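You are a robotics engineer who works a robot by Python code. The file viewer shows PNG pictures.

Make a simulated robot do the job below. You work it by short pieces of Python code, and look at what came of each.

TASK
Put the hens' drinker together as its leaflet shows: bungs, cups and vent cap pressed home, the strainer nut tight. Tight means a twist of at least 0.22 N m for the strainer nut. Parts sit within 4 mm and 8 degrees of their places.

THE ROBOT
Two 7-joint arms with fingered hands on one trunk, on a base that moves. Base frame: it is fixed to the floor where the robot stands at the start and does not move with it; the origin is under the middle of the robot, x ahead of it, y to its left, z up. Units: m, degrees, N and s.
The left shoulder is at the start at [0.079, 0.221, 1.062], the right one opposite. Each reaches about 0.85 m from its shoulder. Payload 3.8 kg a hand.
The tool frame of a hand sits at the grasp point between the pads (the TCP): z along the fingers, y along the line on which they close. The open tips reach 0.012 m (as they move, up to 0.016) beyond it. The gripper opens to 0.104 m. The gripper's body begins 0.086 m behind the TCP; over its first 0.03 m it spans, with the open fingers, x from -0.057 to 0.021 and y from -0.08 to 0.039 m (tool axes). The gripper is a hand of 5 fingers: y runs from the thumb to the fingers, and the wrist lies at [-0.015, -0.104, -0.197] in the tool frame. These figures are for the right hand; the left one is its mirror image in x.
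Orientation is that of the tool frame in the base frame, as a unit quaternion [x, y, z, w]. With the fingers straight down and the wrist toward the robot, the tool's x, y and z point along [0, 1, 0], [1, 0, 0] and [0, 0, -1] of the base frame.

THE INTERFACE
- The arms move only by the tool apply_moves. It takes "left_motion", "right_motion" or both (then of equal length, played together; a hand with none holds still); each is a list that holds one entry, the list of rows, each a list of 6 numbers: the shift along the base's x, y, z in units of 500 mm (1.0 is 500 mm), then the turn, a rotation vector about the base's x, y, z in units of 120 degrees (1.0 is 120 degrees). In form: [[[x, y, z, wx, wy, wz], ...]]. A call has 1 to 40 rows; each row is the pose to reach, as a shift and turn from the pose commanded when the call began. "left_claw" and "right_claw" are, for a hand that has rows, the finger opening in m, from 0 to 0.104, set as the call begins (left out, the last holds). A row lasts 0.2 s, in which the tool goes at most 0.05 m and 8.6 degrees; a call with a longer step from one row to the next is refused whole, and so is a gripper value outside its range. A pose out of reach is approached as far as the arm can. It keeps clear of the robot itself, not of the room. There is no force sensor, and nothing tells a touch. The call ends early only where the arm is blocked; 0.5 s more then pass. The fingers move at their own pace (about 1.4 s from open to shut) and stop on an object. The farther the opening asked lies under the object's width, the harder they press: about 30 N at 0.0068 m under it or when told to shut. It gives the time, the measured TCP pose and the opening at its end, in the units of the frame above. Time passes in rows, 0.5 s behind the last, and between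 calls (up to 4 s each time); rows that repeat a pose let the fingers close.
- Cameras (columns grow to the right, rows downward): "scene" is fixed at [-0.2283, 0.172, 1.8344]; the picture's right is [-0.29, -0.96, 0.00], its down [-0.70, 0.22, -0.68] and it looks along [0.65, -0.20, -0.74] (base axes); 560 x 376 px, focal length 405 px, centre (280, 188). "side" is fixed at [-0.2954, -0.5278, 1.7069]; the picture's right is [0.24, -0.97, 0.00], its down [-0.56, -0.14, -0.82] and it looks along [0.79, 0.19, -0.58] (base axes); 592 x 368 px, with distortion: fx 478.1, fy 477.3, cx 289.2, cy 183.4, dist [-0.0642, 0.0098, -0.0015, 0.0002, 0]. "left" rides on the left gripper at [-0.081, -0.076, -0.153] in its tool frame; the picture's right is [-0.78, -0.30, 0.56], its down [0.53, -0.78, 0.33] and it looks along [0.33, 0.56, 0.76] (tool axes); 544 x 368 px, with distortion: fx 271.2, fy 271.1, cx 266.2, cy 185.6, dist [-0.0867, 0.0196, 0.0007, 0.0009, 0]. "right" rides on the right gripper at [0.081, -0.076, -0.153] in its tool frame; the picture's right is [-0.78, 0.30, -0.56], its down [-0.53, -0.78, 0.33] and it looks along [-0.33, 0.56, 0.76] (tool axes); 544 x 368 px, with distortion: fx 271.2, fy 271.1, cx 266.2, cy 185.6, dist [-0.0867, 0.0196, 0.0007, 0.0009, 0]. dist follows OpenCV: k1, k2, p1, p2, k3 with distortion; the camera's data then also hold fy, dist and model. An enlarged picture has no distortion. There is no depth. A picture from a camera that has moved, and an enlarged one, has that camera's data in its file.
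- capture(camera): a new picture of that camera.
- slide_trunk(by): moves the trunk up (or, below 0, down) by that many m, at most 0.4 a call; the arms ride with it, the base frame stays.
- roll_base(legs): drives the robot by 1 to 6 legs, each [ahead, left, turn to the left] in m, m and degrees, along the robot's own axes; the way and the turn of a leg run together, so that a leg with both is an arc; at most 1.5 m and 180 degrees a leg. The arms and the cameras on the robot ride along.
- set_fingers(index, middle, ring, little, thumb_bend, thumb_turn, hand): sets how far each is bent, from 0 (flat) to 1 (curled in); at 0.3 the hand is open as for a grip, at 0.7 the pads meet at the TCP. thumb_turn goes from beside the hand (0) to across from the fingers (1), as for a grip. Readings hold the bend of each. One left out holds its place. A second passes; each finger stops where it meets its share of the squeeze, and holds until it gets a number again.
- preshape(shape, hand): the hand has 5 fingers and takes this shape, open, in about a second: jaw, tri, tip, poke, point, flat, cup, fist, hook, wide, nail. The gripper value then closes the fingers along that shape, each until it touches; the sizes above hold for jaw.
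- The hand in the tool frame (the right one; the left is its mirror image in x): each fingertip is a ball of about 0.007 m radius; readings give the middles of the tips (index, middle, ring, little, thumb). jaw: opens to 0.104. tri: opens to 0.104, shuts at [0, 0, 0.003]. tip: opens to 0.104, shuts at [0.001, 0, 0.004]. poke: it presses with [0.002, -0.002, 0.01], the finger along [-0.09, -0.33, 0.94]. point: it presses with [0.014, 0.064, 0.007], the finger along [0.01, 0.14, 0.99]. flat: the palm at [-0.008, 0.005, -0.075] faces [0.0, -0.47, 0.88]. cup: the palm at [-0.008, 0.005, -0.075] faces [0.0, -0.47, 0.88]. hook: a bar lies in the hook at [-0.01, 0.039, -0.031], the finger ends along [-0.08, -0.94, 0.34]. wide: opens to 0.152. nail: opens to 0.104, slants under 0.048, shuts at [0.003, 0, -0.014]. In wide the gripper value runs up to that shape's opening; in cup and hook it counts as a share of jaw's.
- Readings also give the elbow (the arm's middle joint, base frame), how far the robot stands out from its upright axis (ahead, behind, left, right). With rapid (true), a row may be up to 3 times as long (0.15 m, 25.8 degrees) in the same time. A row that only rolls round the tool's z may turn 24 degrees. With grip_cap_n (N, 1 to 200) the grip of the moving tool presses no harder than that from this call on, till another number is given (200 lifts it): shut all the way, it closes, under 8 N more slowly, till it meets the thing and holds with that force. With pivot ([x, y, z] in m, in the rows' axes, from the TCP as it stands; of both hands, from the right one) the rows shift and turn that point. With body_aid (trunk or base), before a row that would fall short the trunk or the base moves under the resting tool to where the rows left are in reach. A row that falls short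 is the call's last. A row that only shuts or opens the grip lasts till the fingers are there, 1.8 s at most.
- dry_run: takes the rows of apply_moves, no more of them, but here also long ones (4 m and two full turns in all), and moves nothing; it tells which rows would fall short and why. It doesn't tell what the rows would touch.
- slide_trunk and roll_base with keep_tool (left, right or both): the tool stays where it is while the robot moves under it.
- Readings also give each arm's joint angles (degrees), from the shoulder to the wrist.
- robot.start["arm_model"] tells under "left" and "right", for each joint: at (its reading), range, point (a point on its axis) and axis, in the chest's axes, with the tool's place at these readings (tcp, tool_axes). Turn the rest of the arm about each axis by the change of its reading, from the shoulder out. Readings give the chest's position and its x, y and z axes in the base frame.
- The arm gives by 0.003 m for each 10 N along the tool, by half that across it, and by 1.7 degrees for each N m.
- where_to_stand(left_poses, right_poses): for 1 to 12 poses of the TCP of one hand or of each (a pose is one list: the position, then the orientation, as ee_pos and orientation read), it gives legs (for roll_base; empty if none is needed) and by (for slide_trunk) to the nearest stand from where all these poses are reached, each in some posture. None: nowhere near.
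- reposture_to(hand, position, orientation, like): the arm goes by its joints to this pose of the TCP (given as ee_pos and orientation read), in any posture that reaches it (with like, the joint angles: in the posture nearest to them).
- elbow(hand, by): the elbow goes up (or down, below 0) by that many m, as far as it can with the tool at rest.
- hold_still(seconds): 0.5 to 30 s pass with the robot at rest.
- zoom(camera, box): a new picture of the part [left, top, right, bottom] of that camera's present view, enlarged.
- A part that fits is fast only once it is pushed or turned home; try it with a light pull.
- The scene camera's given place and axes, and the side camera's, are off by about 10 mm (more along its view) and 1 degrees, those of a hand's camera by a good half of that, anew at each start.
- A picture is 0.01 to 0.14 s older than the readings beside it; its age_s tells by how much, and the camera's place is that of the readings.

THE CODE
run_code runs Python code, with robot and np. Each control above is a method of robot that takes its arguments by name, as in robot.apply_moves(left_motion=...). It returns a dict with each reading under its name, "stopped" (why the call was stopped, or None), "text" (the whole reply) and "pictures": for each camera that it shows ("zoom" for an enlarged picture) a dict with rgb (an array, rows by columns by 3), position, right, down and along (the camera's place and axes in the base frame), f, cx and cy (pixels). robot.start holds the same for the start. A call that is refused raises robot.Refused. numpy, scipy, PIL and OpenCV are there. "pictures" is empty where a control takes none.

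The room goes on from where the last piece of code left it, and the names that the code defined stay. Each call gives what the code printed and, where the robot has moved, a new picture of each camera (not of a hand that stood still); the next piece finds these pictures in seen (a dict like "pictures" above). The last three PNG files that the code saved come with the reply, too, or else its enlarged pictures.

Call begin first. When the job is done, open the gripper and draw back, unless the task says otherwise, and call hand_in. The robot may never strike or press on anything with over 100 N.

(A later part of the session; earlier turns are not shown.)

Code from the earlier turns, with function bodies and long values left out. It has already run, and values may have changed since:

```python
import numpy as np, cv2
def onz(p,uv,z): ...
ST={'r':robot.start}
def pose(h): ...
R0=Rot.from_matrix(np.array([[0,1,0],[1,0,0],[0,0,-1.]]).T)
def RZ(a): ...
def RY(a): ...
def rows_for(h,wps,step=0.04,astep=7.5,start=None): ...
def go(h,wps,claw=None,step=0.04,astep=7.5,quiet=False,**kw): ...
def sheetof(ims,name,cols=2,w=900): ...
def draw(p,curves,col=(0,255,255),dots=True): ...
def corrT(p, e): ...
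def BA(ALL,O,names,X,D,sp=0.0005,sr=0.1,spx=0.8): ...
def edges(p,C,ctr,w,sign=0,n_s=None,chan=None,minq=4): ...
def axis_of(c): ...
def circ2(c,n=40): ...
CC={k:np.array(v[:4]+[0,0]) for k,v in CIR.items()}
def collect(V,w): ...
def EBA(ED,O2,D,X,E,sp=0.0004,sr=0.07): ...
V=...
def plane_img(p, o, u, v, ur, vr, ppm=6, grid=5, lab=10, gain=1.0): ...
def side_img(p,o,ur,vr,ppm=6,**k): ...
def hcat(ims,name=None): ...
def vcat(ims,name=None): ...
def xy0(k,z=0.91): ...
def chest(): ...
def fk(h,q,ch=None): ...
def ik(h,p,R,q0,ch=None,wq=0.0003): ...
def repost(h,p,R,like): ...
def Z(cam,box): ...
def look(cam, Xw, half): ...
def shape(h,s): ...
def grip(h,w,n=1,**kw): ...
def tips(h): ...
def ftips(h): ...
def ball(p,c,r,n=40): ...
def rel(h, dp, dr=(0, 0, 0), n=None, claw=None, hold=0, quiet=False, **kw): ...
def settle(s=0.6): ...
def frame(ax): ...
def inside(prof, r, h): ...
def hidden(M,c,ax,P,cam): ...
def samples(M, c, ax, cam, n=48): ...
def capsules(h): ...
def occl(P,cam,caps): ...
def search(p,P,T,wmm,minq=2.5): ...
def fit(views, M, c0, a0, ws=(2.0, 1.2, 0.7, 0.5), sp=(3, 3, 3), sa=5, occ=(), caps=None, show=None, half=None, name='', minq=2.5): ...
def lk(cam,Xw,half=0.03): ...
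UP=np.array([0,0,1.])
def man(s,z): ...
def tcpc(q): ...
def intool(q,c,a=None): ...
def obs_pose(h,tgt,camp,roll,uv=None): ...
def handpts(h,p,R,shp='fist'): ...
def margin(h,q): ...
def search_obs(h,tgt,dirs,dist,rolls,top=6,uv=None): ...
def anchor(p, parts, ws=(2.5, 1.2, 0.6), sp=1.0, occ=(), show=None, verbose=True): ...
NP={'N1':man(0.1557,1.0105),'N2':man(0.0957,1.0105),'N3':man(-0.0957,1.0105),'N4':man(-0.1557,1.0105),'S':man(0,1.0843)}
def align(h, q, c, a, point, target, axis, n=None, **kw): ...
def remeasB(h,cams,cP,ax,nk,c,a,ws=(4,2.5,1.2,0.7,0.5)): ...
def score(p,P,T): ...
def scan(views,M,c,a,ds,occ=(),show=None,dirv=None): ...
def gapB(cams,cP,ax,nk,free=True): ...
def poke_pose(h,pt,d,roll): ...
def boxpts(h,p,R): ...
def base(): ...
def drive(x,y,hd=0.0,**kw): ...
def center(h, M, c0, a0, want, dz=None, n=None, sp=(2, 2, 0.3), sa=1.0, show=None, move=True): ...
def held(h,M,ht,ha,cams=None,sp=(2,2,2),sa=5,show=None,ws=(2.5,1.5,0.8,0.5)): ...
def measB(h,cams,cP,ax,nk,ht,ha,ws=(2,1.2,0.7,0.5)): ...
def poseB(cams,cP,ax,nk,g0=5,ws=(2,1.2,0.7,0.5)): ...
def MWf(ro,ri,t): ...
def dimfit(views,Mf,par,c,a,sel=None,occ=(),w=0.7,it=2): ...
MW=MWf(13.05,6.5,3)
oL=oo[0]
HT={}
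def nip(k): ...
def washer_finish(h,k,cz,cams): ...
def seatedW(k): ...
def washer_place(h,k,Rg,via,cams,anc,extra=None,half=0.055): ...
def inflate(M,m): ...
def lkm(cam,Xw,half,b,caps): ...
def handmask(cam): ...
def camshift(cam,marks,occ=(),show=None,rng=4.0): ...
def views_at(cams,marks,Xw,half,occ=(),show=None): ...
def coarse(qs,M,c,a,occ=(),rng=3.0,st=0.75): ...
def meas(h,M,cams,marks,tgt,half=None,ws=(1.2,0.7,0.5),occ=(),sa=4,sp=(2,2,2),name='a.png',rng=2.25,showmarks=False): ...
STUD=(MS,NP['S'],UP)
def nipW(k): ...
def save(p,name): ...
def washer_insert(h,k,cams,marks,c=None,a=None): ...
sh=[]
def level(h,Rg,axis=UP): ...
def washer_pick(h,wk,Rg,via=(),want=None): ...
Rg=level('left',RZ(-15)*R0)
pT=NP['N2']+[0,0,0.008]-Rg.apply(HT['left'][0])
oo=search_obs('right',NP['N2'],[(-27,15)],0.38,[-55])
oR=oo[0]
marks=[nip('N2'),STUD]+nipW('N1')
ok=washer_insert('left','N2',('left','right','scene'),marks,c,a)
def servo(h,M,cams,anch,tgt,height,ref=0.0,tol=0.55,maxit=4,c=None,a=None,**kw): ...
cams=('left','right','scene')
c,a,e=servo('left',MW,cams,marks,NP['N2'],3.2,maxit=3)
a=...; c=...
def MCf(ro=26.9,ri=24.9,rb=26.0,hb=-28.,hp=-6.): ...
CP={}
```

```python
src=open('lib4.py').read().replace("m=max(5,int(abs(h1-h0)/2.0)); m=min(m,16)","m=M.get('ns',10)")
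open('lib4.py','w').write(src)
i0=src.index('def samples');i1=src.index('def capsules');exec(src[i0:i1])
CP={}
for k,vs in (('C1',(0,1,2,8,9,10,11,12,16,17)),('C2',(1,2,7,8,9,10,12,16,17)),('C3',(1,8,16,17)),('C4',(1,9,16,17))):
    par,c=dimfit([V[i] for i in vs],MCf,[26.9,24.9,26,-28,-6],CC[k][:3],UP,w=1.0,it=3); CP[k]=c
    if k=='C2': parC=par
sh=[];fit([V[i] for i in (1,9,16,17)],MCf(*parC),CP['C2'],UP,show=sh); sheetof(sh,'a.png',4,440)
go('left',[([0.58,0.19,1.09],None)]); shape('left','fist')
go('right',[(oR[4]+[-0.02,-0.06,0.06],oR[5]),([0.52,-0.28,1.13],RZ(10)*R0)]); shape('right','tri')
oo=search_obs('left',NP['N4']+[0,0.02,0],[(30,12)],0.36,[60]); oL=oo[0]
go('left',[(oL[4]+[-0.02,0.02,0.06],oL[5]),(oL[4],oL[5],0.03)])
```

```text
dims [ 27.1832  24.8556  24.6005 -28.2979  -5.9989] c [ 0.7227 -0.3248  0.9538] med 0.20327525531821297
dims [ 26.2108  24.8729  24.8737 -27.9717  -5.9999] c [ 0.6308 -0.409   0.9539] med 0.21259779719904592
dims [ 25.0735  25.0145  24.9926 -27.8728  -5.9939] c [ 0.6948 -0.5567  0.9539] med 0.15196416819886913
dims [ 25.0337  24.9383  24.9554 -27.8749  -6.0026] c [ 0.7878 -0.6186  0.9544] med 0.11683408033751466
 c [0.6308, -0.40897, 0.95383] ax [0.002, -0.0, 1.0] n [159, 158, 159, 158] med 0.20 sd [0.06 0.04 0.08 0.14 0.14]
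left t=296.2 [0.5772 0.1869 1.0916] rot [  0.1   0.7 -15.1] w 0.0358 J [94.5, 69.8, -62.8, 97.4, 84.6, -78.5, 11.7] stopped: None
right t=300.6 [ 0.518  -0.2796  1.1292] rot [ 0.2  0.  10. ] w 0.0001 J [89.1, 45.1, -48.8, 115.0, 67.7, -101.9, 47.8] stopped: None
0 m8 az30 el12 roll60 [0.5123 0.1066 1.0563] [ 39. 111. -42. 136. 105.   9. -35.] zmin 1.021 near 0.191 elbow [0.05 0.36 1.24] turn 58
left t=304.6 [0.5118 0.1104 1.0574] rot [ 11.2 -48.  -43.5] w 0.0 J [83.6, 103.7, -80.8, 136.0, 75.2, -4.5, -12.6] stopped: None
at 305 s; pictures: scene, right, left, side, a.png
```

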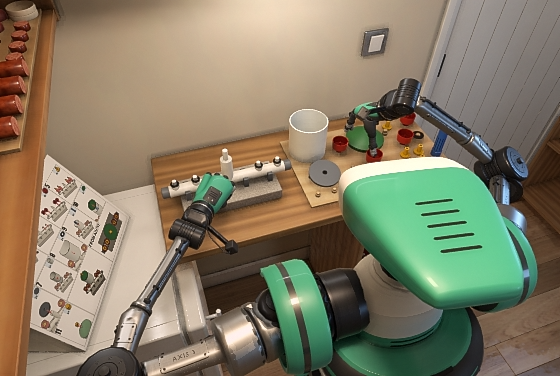

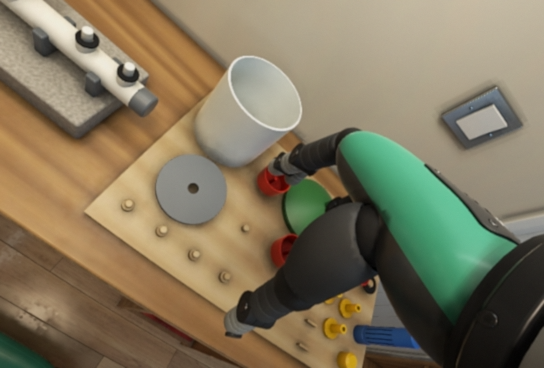

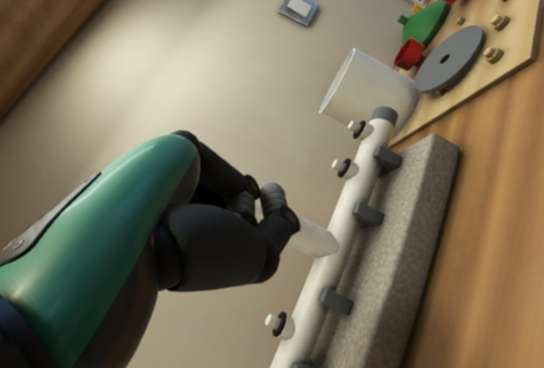

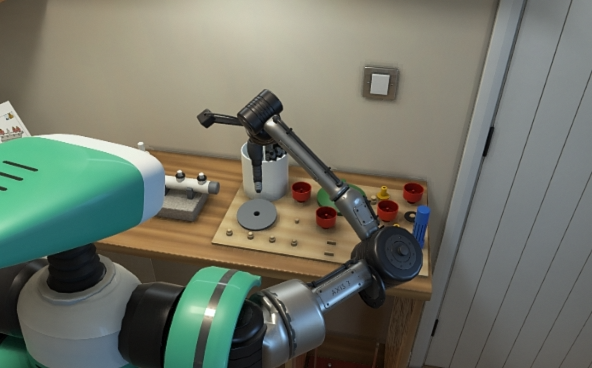

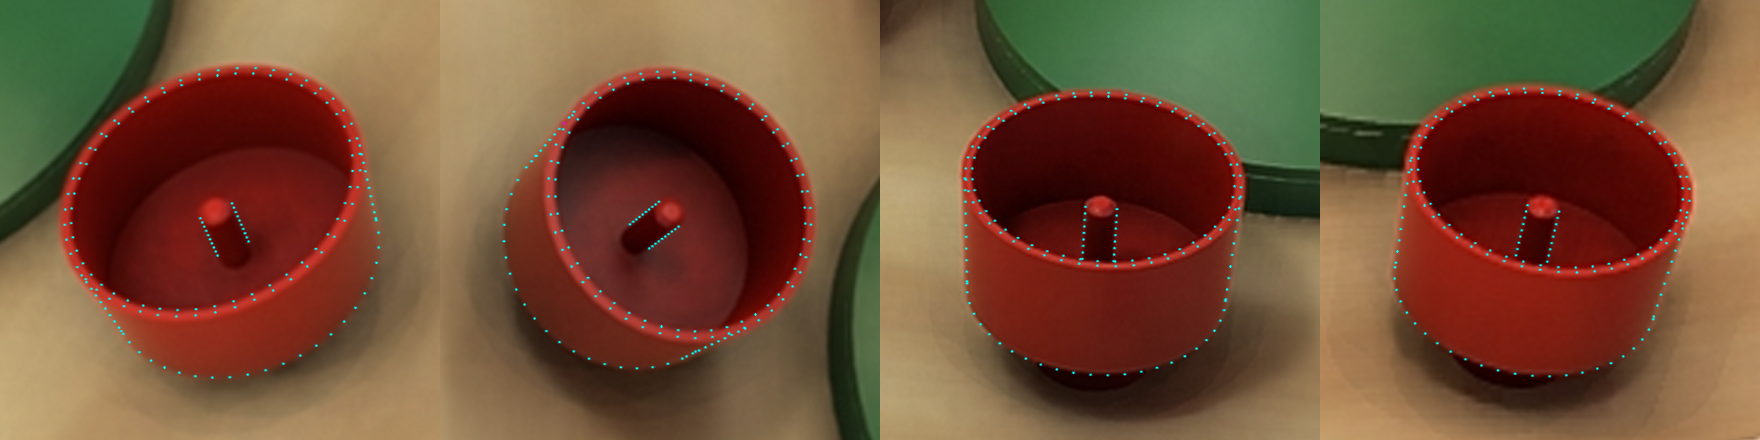

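```python
MCu=dict(prof=[(0,-44),(12,-44),(12,-32),(21,-32),(25,-28),(27,0),(25,0),(23.2,-26),(3,-26),(3,-6),(0,-6)],edges=[('c',26.9,-0.15),('c',24.9,0),('s',25.05,-27,26.9,-1),('c',24.95,-28)],half=0.042,mid=-20)
for k in CP: CP[k][2]=0.9538
def cup_pick(h,k,Rg,via=(),hi=0.13,xb=0.0):
    c0=CP[k]; want=[xb,0.001,-0.009]
    wps=list(via)+[(c0+[0,0,hi],Rg),(c0+[0,0,0.03],Rg,0.02)]
    t=robot.dry_run(**{h+'_motion':[rows_for(h,wps+[(c0-[0,0,0.01],Rg)])]})['text']
    if 'every row' not in t: print(t); return
    go(h,wps,claw=0.07); sh=[]
    center(h,MCu,c0,UP,want,dz=-0.013); center(h,MCu,c0,UP,want)
    d=center(h,MCu,c0,UP,want,show=sh,move=False)
    if np.abs(d[:2]).max()>0.001: rel(h,d*0.7,n=1)
    grip(h,0.0,grip_cap_n=10); tips(h); rel(h,[0,0,0.025],n=5); tips(h)
    HT[h]=held(h,MCu,[xb,0.002,-0.009],[0,0,-1],show=sh,sp=(1.5,1.5,1.5)); sheetof(sh,'c.png',2,500)
cup_pick('right','C1',R0)
```

```text
right t=307.2 [ 0.7226 -0.3242  0.9838] rot [0.  0.3 0.2] w 0.0705 J [82.7, 30.6, -59.3, 70.7, 49.4, -75.5, 33.2] stopped: None
 c [0.72219, -0.32459, 0.95406] ax [0.006, 0.005, 1.0] n [136] med 0.08 sd [0.11 0.1  0.22 0.33 0.33]
  in tool [-0.8204  0.2656 29.5368] need [ -0.9566  -0.8457 -38.5314]
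right t=308.0 [ 0.7224 -0.3258  0.9714] rot [0.  0.3 0.2] w 0.0705 J [82.3, 31.4, -61.1, 71.0, 50.0, -73.8, 34.0] stopped: None
 c [0.72247, -0.32437, 0.95366] ax [0.005, 0.001, 1.0] n [136] med 0.10 sd [0.11 0.11 0.22 0.32 0.31]
  in tool [ 0.4662  0.4685 17.3964] need [ -0.6503   0.3938 -26.395 ]
right t=309.2 [ 0.722  -0.3241  0.945 ] rot [-0.1  0.2  0.2] w 0.0705 J [79.7, 31.6, -61.5, 71.3, 48.5, -71.4, 34.8] stopped: None
 c [0.72333, -0.32547, 0.95396] ax [0.006, 0.01, 1.0] n [108] med 0.10 sd [0.13 0.13 0.23 0.29 0.35]
  in tool [-1.0512  0.9438 -8.4001] need [-0.0572 -1.0526 -0.5975]
right t=309.7 [ 0.722  -0.326   0.9457] rot [0.  0.3 0.2] w 0.0705 J [79.7, 31.7, -61.5, 71.4, 48.5, -71.4, 34.8] stopped: None
tri 0.046 [0.53, 0.53, 0.98, 0.99, 0.52, 1.0] [[0.0088, 0.0299, 0.0046], [-0.0092, 0.0285, 0.0038], [-0.025, -0.0068, -0.0602], [-0.0359, -0.0071, -0.0656], [-0.0005, -0.0323, 0.003]]
right t=312.8 [ 0.722  -0.3254  0.9681] rot [0.  0.3 0.2] w 0.0457 J [81.8, 31.2, -60.4, 71.0, 49.4, -73.9, 33.8] stopped: None
tri 0.0457 [0.53, 0.53, 1.0, 1.0, 0.52, 1.0] [[0.0088, 0.0299, 0.0046], [-0.0092, 0.0285, 0.0038], [-0.0251, -0.0053, -0.0648], [-0.0366, -0.006, -0.0709], [-0.0005, -0.0323, 0.003]]
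 c [0.72275, -0.32501, 0.97929] ax [0.005, 0.022, 1.0] n [97] med 0.09 sd [0.2  0.16 0.38 0.34 0.28]
  in tool mm [-0.27  0.99 -8.49] [ 0.0194 -0.002  -0.9998]
at 313 s; pictures: scene, right, side, c.png
```

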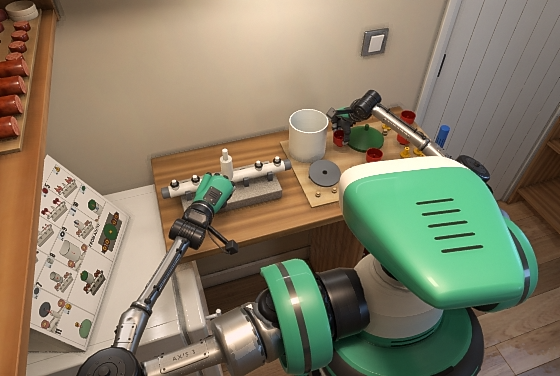

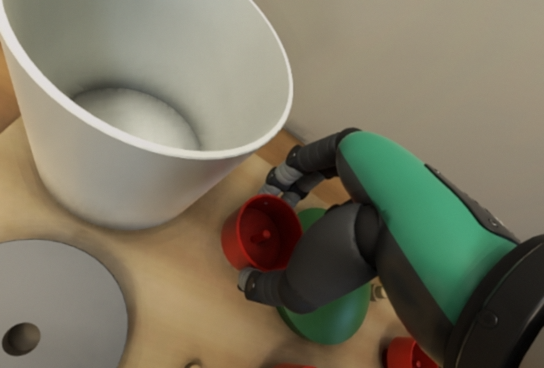

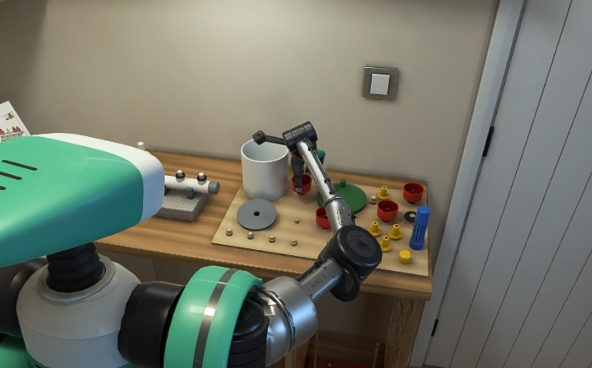

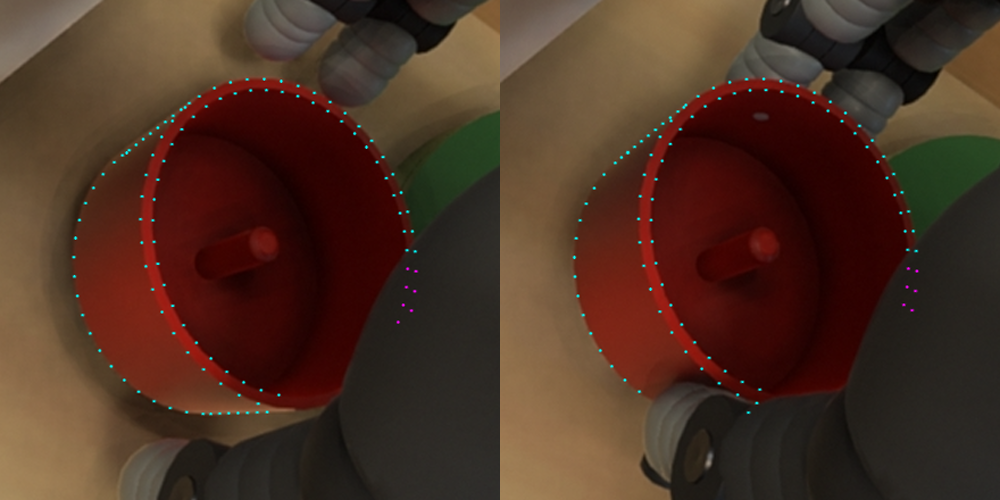

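```python
def cup_hover(h,k,Rg,via):
    Rg=level(h,Rg); pT=NP[k]+[0,0,0.052]-Rg.apply(HT[h][0])
    go(h,list(via)+[(pT+[0,0,0.025],Rg,0.03),(pT,Rg,0.008)])
cup_hover('right','N4',RZ(15)*R0,[([0.71,-0.335,1.03],None,0.02),([0.60,-0.31,1.08],None),([0.60,-0.12,1.09],RZ(15)*R0)])
marks=[STUD]+nipW('N3')+nipW('N4')
VERB=True
qa,c,a=meas('right',MCu,('right','left','side','scene'),marks,NP['N4'],rng=3)
save(side_img(qa[1],c,(-35,35),(-65,10),12,gain=1.4),'b.png')
```

```text
right t=317.2 [ 0.6417 -0.0785  1.0568] rot [ 0.9  0.1 14.8] w 0.0457 J [92.3, 7.6, -63.9, 72.9, 50.9, -85.0, 42.9] stopped: None
 shift right [0.43 0.4  0.18] n [147, 67, 60] med 0.20
 shift left [-0.33  1.07 -1.52] n [50, 56, 51, 47] med 0.24
 shift side [0.12 0.11 0.17] n [74, 68, 64, 45] med 0.26
 shift scene [ 0.23 -0.11  0.07] n [156, 68, 58, 37] med 0.24
 c [0.64169, -0.07826, 1.06627] ax [0.013, -0.004, 1.0] n [94, 92, 94, 82] med 0.27 sd [0.1  0.08 0.07 0.19 0.2 ]
 in tool [-0.25  0.3  -9.95] part-target mm [-0.39 -0.7  55.77] tilt [ 0.7 -0.2]
at 317 s; pictures: scene, right, side, a.png, b.png
```

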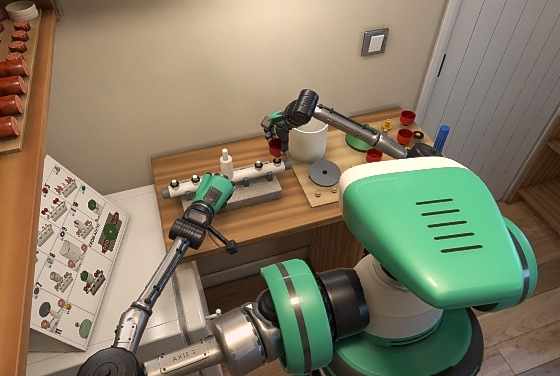

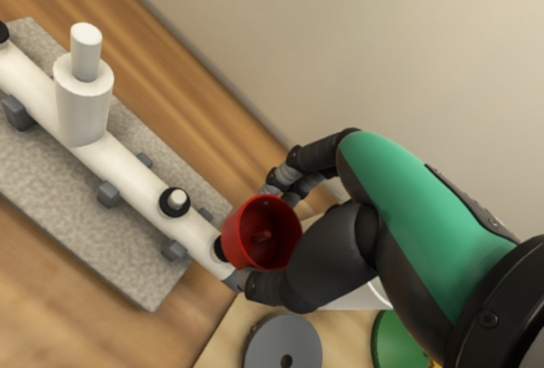

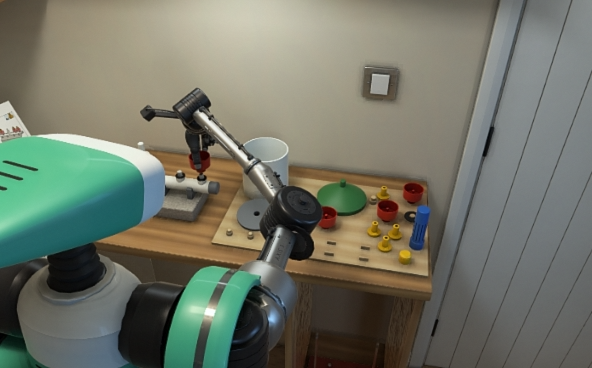

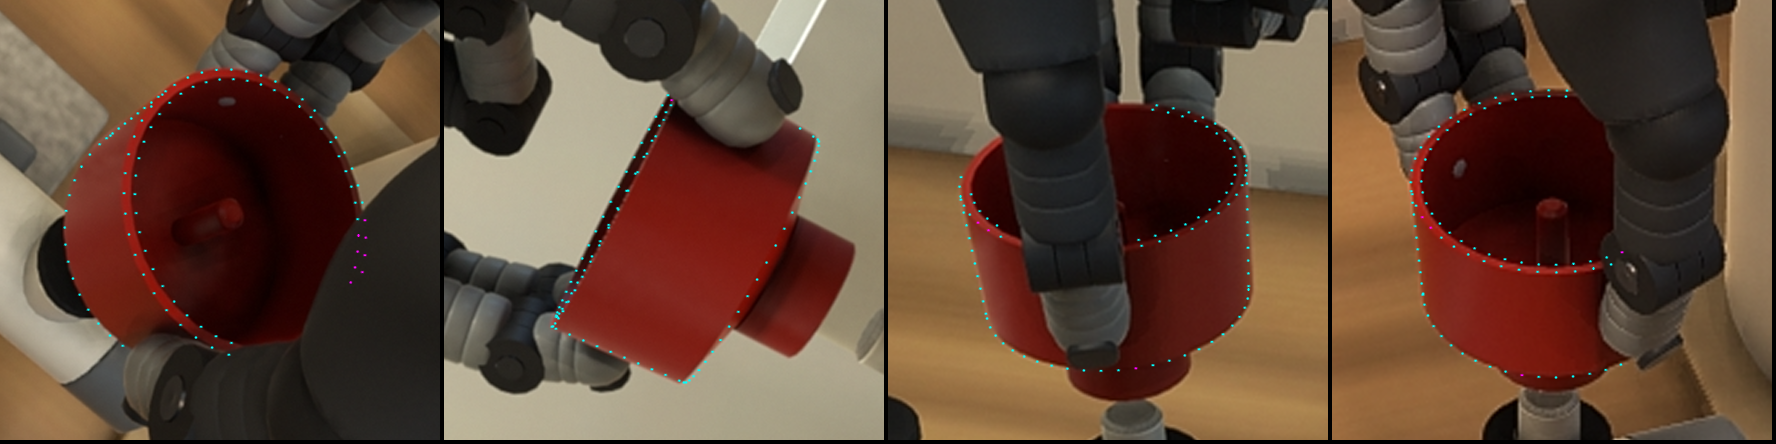

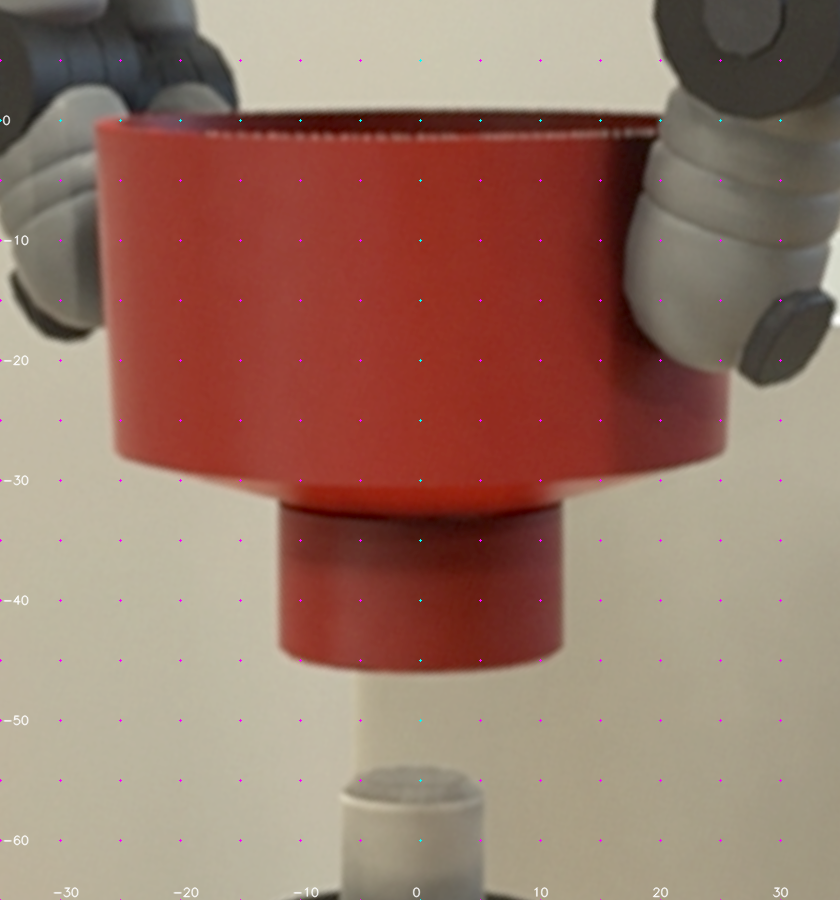

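```python
MCu=dict(prof=[(0,-44),(11.9,-44),(11.9,-32),(25.3,-27.9),(27,0),(25,0),(23.2,-26),(3,-26),(3,-6),(0,-6)],edges=[('c',26.9,-0.15),('c',24.9,0),('s',25.35,-27,26.95,-1),('c',25.2,-27.9),('s',11.9,-43.3,11.9,-33),('c',11.8,-43.9)],half=0.042,mid=-22)
VERB=False
cams=('right','left','side','scene')
c,a,e=servo('right',MCu,cams,marks,NP['N4'],2.0,ref=-44,maxit=3,tol=0.5)
if np.linalg.norm(e[:2])<0.8:
    rel('right',[-e[0]/2000,-e[1]/2000,-0.009],n=5)
    qa,c,a=meas('right',MCu,cams,marks,NP['N4']); print('boss over washer',(c[2]-0.044-0.9992)*1000)
```

```text
shift side [0.13 0.12 0.18] n [74, 68, 64, 46] med 0.26
 c [0.64158, -0.07816, 1.06666] ax [-0.003, 0.008, 1.0] n [94, 139, 121, 100] med 0.29 sd [0.09 0.08 0.07 0.16 0.16]
 in tool [ -0.11   0.23 -10.32] part-target mm [-0.5  -0.6  56.16] tilt [-0.2  0.5]
 shift side [0.13 0.1  0.17] n [75, 68, 64] med 0.29
 c [0.64193, -0.07687, 1.05514] ax [0.009, 0.011, 1.0] n [90, 140, 122, 96] med 0.27 sd [0.09 0.06 0.08 0.18 0.16]
 in tool [-0.04  0.27 -9.95] part-target mm [-0.15  0.69 44.64] tilt [0.5 0.6]
 shift side [0.14 0.09 0.17] n [74, 68, 64] med 0.28
 c [0.64232, -0.07695, 1.05652] ax [0.004, 0.011, 1.0] n [90, 140, 114, 95] med 0.25 sd [0.09 0.06 0.08 0.19 0.18]
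 in tool [ -0.01   0.23 -10.1 ] part-target mm [ 0.24  0.61 46.02] tilt [0.2 0.6]
  servo error [0.08 0.12 0.02]
right t=320.1 [ 0.6403 -0.0772  1.0388] rot [ 0.9  0.1 14.8] w 0.0457 J [90.3, 8.2, -64.6, 74.1, 49.7, -83.8, 43.6] stopped: None
 shift left [ 0.01  1.05 -1.5 ] n [51, 63, 20] med 0.32
 shift side [0.13 0.09 0.16] n [75, 68, 65] med 0.29
 c [0.64209, -0.07786, 1.04783] ax [0.015, 0.0, 1.0] n [90, 136, 119, 96] med 0.23 sd [0.08 0.07 0.06 0.15 0.14]
 in tool [-0.05  0.4  -9.56] part-target mm [ 0.01 -0.3  37.33] tilt [0.9 0. ]
boss over washer 4.633693745118461
at 320 s; pictures: scene, right, side, a.png
```

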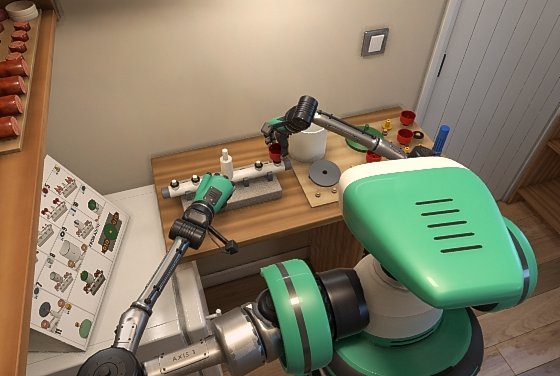

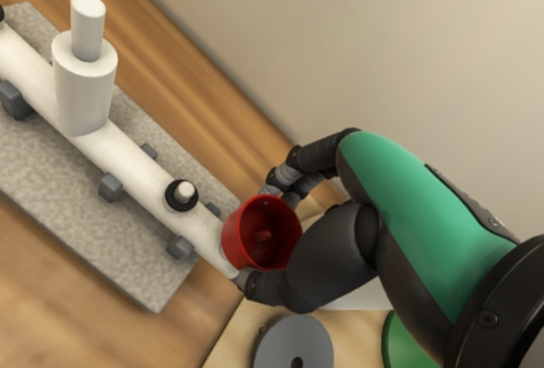

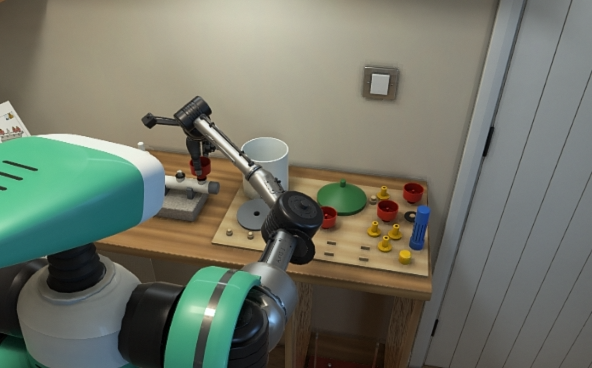

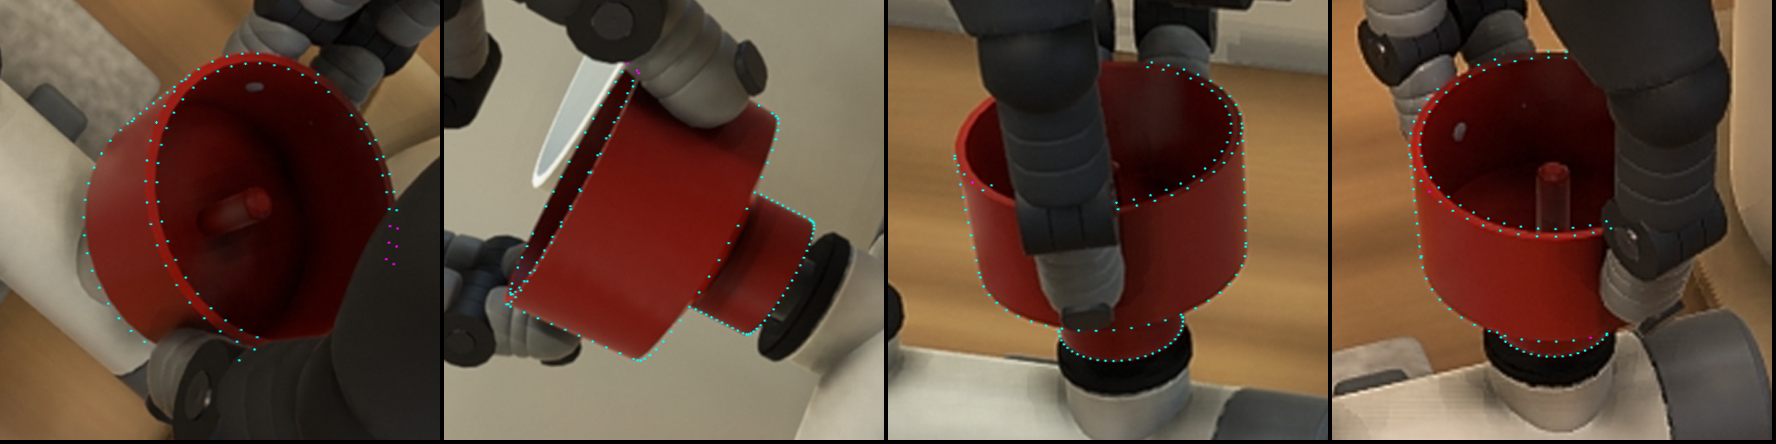

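```python
def seat(M,cs,cams,marks,ds=np.arange(-1,12,0.4),occ=(),name='a.png',sa=4,free=True):
    qa=views_at(cams,marks,cs+[0,0,M.get('mid',0)/1000+0.002],M['half']*1.3,occ=[(inflate(M,2.5),cs+[0,0,0.003],UP)]+list(occ))
    oc=list(marks)+list(occ); d=scan(qa,M,cs,UP,ds,occ=oc); sh=[]
    c,a=fit(qa,M,cs+[0,0,d/1000],UP,ws=(1.2,0.7,0.5),occ=oc,show=sh,minq=1.5,sa=sa)
    print('  off seat mm',np.round((c-cs)*1000,2),'tilt',np.round(np.degrees(a[:2]),1)); hcat([s['rgb'] for s in sh],name); return c,a
def cupseat(k): return np.array([NP[k][0],NP[k][1],0.9992+0.044])
mk=[STUD]+nipW('N3')
rel('right',[0,0,-0.005],n=5,claw=0.0,grip_cap_n=22); tips('right')
c,a=seat(MCu,cupseat('N4'),('left','scene','side'),mk)
rel('right',[0,0,-0.005],n=5); tips('right')
c,a=seat(MCu,cupseat('N4'),('left','scene','side'),mk)
```

```text
right t=321.3 [ 0.6413 -0.0765  1.0345] rot [ 0.7  0.1 14.8] w 0.0415 J [91.0, 8.5, -65.9, 74.0, 50.5, -83.0, 44.2] stopped: None
tri 0.0415 [0.54, 0.54, 1.0, 1.0, 0.55, 1.0] [[0.009, 0.0275, 0.0036], [-0.0089, 0.0286, 0.0047], [-0.0247, -0.0035, -0.0649], [-0.0366, -0.006, -0.0709], [-0.0005, -0.0323, 0.003]]
 shift side [0.12 0.07 0.15] n [79, 68, 64] med 0.30
 scan best 1.40 mm, score 1.36 (median 0.69)
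 c [0.64212, -0.07763, 1.04411] ax [0.01, -0.004, 1.0] n [137, 99, 119] med 0.25 sd [0.13 0.07 0.05 0.17 0.13]
  off seat mm [ 0.04 -0.07  0.91] tilt [ 0.6 -0.2]
right t=322.5 [ 0.6409 -0.0774  1.034 ] rot [ 1.   0.  14.8] w 0.042 J [90.8, 8.6, -65.9, 74.2, 50.3, -82.9, 44.3] stopped: None
tri 0.042 [0.54, 0.54, 1.0, 1.0, 0.55, 1.0] [[0.009, 0.0275, 0.0036], [-0.0089, 0.0286, 0.0047], [-0.0247, -0.0035, -0.0649], [-0.0366, -0.006, -0.0709], [-0.0005, -0.0323, 0.003]]
 shift left [ 0.24  0.39 -0.  ] n [51, 61] med 0.28
 shift side [0.13 0.07 0.15] n [80, 68, 64] med 0.30
 scan best 1.40 mm, score 1.34 (median 0.70)
 c [0.64195, -0.07769, 1.04416] ax [0.009, -0.004, 1.0] n [138, 97, 117] med 0.24 sd [0.14 0.08 0.05 0.17 0.14]
  off seat mm [-0.13 -0.13  0.96] tilt [ 0.5 -0.2]
at 323 s; pictures: scene, right, side, a.png
```

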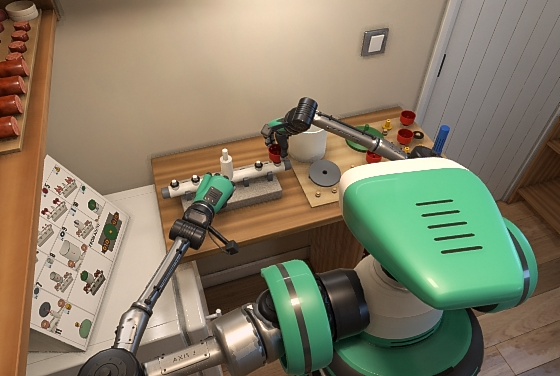

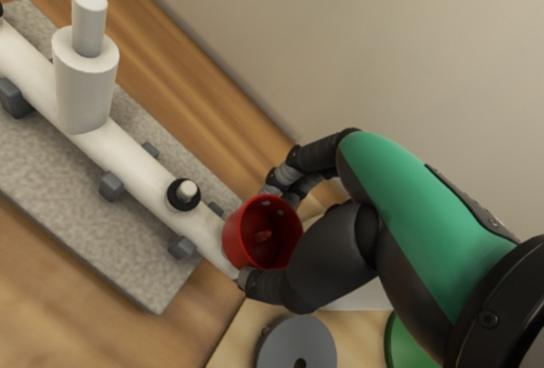

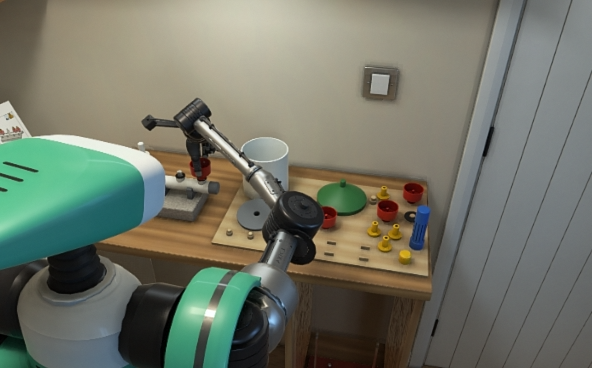

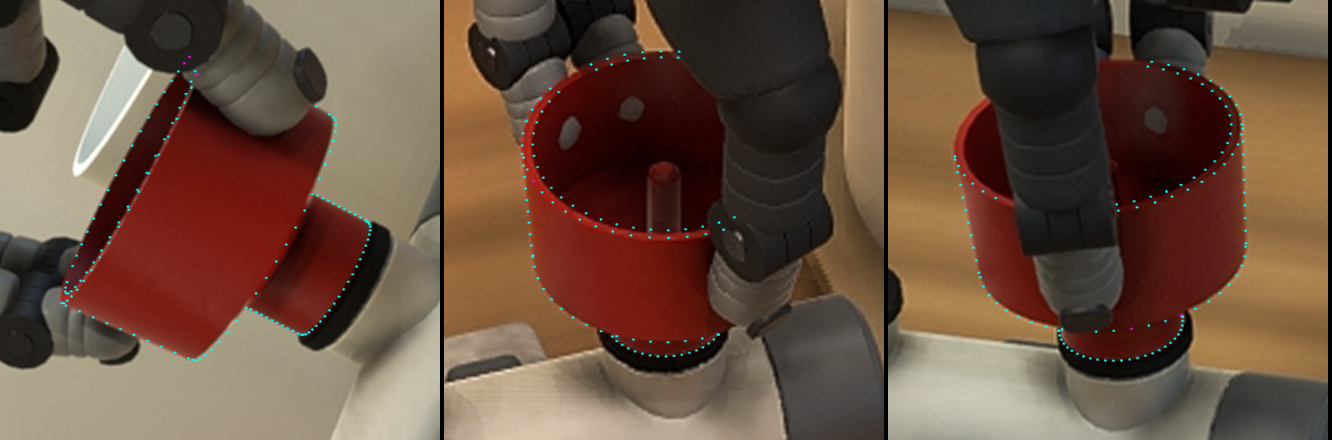

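```python
def joint(cam,k,z=0.9992,marks=None):
    q=views_at([cam],marks or mk,[NP[k][0],NP[k][1],z],0.02)[0]; return side_img(q,[NP[k][0],NP[k][1],z],(-20,20),(-12,14),14,gain=1.4)
j0=joint('left','N4')
rel('right',[0,0,-0.004],n=4,hold=1); tips('right')
c,a=seat(MCu,cupseat('N4'),('left','scene','side'),mk); j1=joint('left','N4')
rel('right',[0,0,0.009],n=4,claw=0.0,grip_cap_n=5)
rel('right',[0,0,0.004],n=4)
c,a=seat(MCu,cupseat('N4'),('left','scene','side'),mk); j2=joint('left','N4')
hcat([j0,j1,j2],'b.png')
```

```text
shift left [ 0.23  0.39 -0.01] n [51, 60] med 0.28
right t=323.8 [ 0.6412 -0.077   1.0335] rot [ 1.1 -0.2 14.8] w 0.0426 J [90.6, 8.4, -65.9, 73.9, 50.1, -82.6, 44.3] stopped: None
tri 0.0426 [0.54, 0.54, 1.0, 1.0, 0.55, 1.0] [[0.009, 0.0275, 0.0036], [-0.0091, 0.0279, 0.0035], [-0.0247, -0.0035, -0.0649], [-0.0366, -0.006, -0.0709], [-0.0005, -0.0323, 0.003]]
 shift left [ 0.13  0.74 -1.26] n [50, 59] med 0.26
 shift side [0.14 0.07 0.16] n [83, 68, 64] med 0.28
 scan best 1.40 mm, score 1.36 (median 0.69)
 c [0.64183, -0.07764, 1.04423] ax [0.006, -0.004, 1.0] n [138, 96, 117] med 0.23 sd [0.12 0.07 0.05 0.16 0.14]
  off seat mm [-0.25 -0.08  1.03] tilt [ 0.4 -0.3]
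right t=325.1 [ 0.6413 -0.0773  1.0344] rot [ 0.8  0.2 14.8] w 0.0463 J [90.8, 8.4, -65.7, 74.0, 50.4, -83.1, 44.1] stopped: None
right t=326.1 [ 0.6417 -0.0781  1.0359] rot [ 0.8  0.3 14.8] w 0.046 J [90.9, 8.4, -65.6, 73.9, 50.4, -83.3, 44.0] stopped: None
 shift left [-0.12 -0.04 -0.61] n [51, 59] med 0.29
 shift side [0.12 0.07 0.15] n [77, 68, 64] med 0.30
 scan best 1.40 mm, score 1.36 (median 0.72)
 c [0.64185, -0.07766, 1.0443] ax [0.009, -0.005, 1.0] n [138, 97, 124] med 0.24 sd [0.13 0.07 0.05 0.17 0.13]
  off seat mm [-0.23 -0.1   1.1 ] tilt [ 0.5 -0.3]
 shift left [-0.15 -0.04 -0.61] n [51, 59] med 0.30
at 326 s; pictures: scene, right, side, a.png, b.png
```

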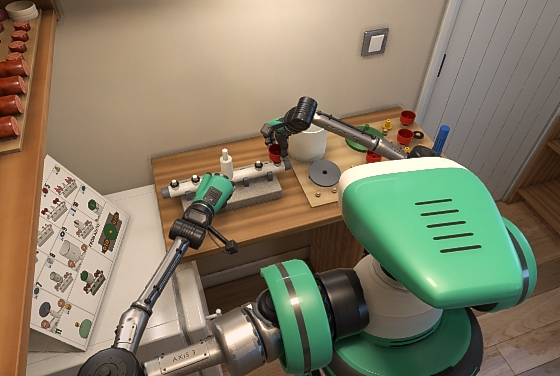

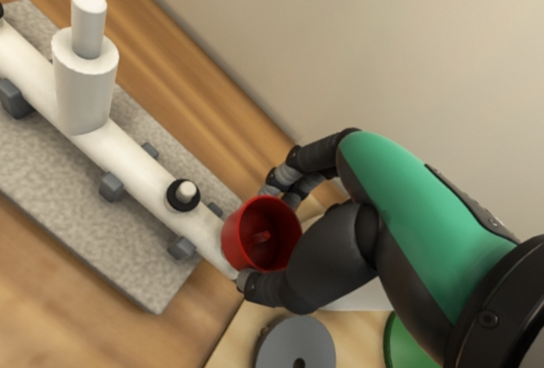

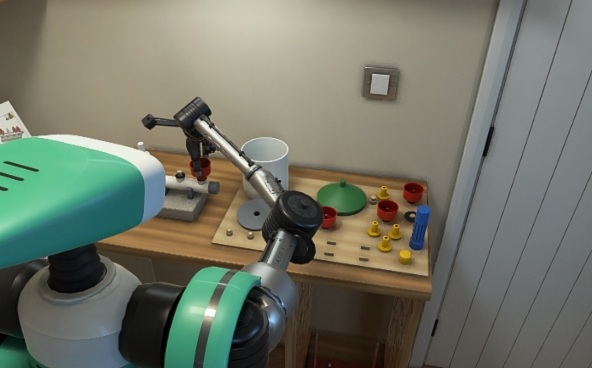

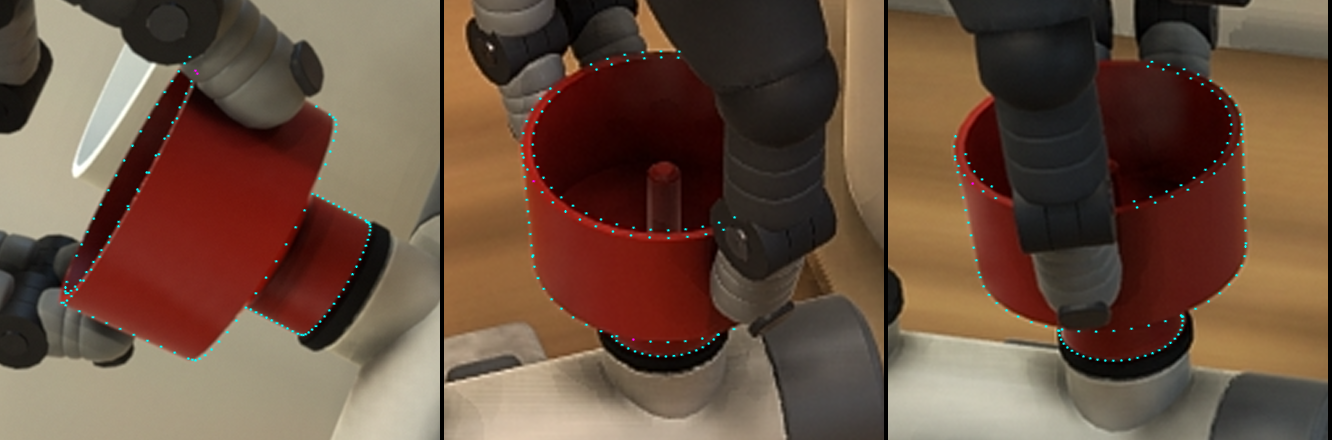

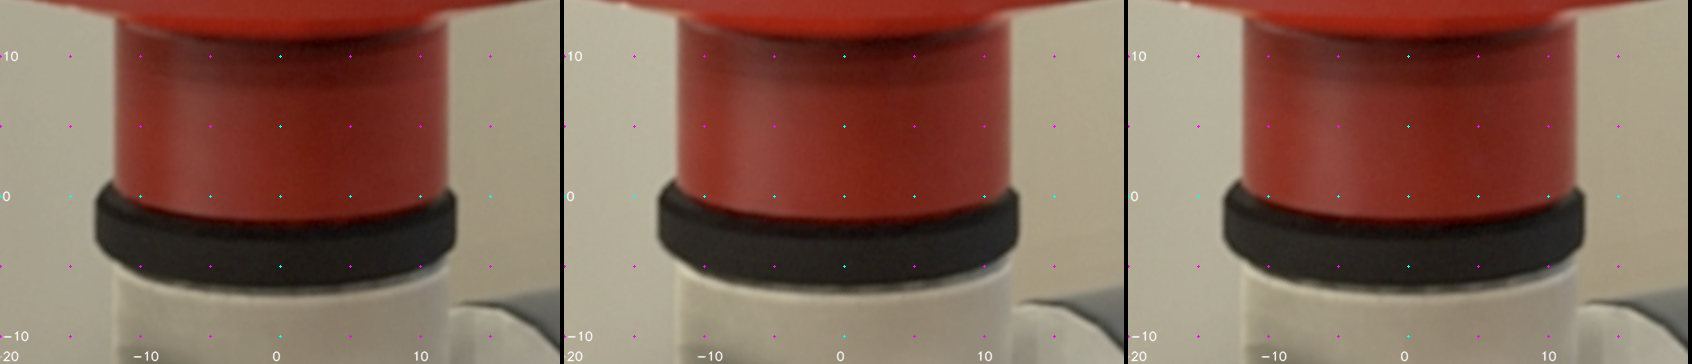

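```python
rel('right',[0,0,0.003],n=3)
c,a=seat(MCu,cupseat('N4'),('left','scene'),mk)
grip('right',0.07); rel('right',[0,0,0.05],n=4)
c,a=seat(MCu,cupseat('N4'),('right','left','scene','side'),mk)
```

```text
right t=326.9 [ 0.6421 -0.0776  1.0368] rot [ 0.8  0.3 14.8] w 0.0458 J [91.1, 8.3, -65.4, 73.8, 50.5, -83.4, 43.9] stopped: None
 scan best 1.40 mm, score 1.36 (median 0.69)
 c [0.64194, -0.07768, 1.04422] ax [0.009, -0.005, 1.0] n [139, 97] med 0.21 sd [0.17 0.11 0.06 0.17 0.16]
  off seat mm [-0.14 -0.12  1.02] tilt [ 0.5 -0.3]
right t=329.7 [ 0.6405 -0.0771  1.0901] rot [ 0.9  0.1 14.8] w 0.072 J [96.0, 6.2, -62.2, 70.4, 52.7, -87.3, 41.6] stopped: None
 shift side [0.16 0.1  0.18] n [77, 68, 65] med 0.28
 scan best 1.00 mm, score 1.38 (median 0.67)
 c [0.64193, -0.07747, 1.04398] ax [-0.001, -0.0, 1.0] n [135, 182, 138, 156] med 0.18 sd [0.07 0.05 0.05 0.09 0.11]
  off seat mm [-0.15  0.09  0.78] tilt [-0.1 -0. ]
at 330 s; pictures: scene, right, side, a.png
```

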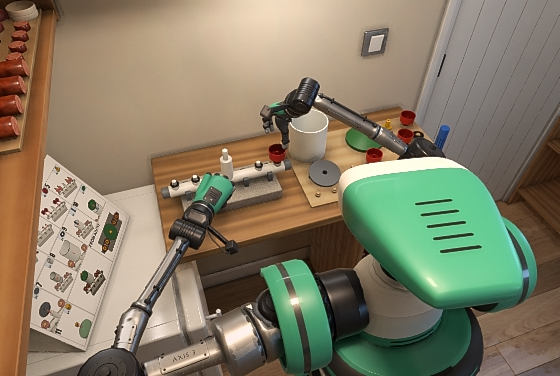

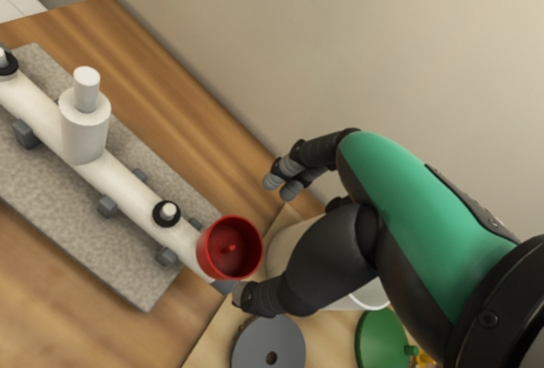

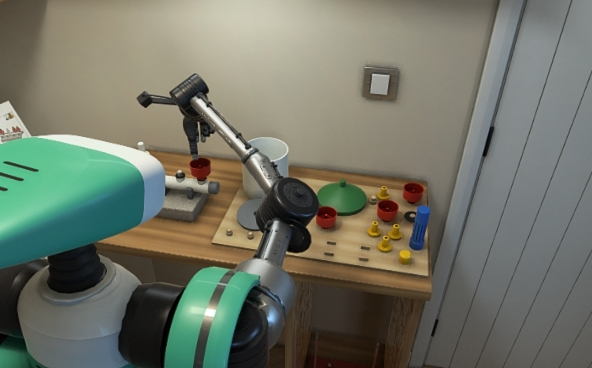

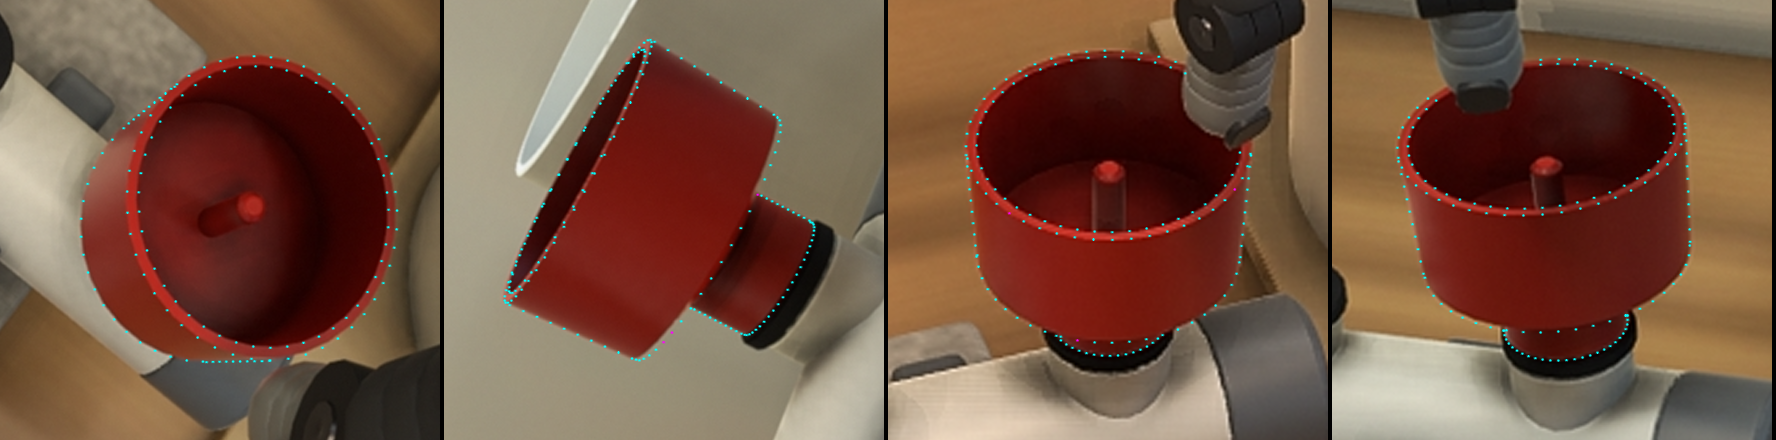

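```python
def cupseat(k): return np.array([NP[k][0],NP[k][1],1.0440])
s=1579/900
print('base front',onz(V[4],(767*s,465*s),0.12),onz(V[4],(800*s,430*s),0.25),' robot was at 0.002,-0.167')
def travel():
    b=base()
    go('right',[(np.r_[pose('right')[0][:2],max(1.14,pose('right')[0][2])],None),([b[0]+0.47,b[1]-0.2,1.16],RZ(10)*R0)])
    go('left',[(np.r_[pose('left')[0][:2],max(1.14,pose('left')[0][2])],None),([b[0]+0.45,b[1]+0.2,1.18],RZ(-20)*R0)])
travel()
drive(0.09,-0.43); print(ST['r']['stands out'],ST['r']['chest position'])
```

```text
base front [0.1825 0.0978 0.12  ] [0.2272 0.0027 0.25  ]  robot was at 0.002,-0.167
right t=332.3 [ 0.4998 -0.3453  1.1596] rot [ 0.1  0.1 10. ] w 0.072 J [87.2, 54.1, -40.0, 116.2, 74.3, -103.9, 40.6] stopped: None
left t=334.8 [0.4807 0.0536 1.1802] rot [  0.    0.  -19.6] w 0.0 J [102.1, 61.8, -53.9, 115.7, 88.3, -94.4, 33.4] stopped: None
base [0.0929, -0.4313, -0.3] None L [0.539, -0.2361, 1.1803] R [0.5551, -0.6363, 1.1593]
[0.542, 0.38, 0.544, 0.525] [0.0976, -0.4332, 1.1596]
at 337 s; pictures: scene, right, left, side
```

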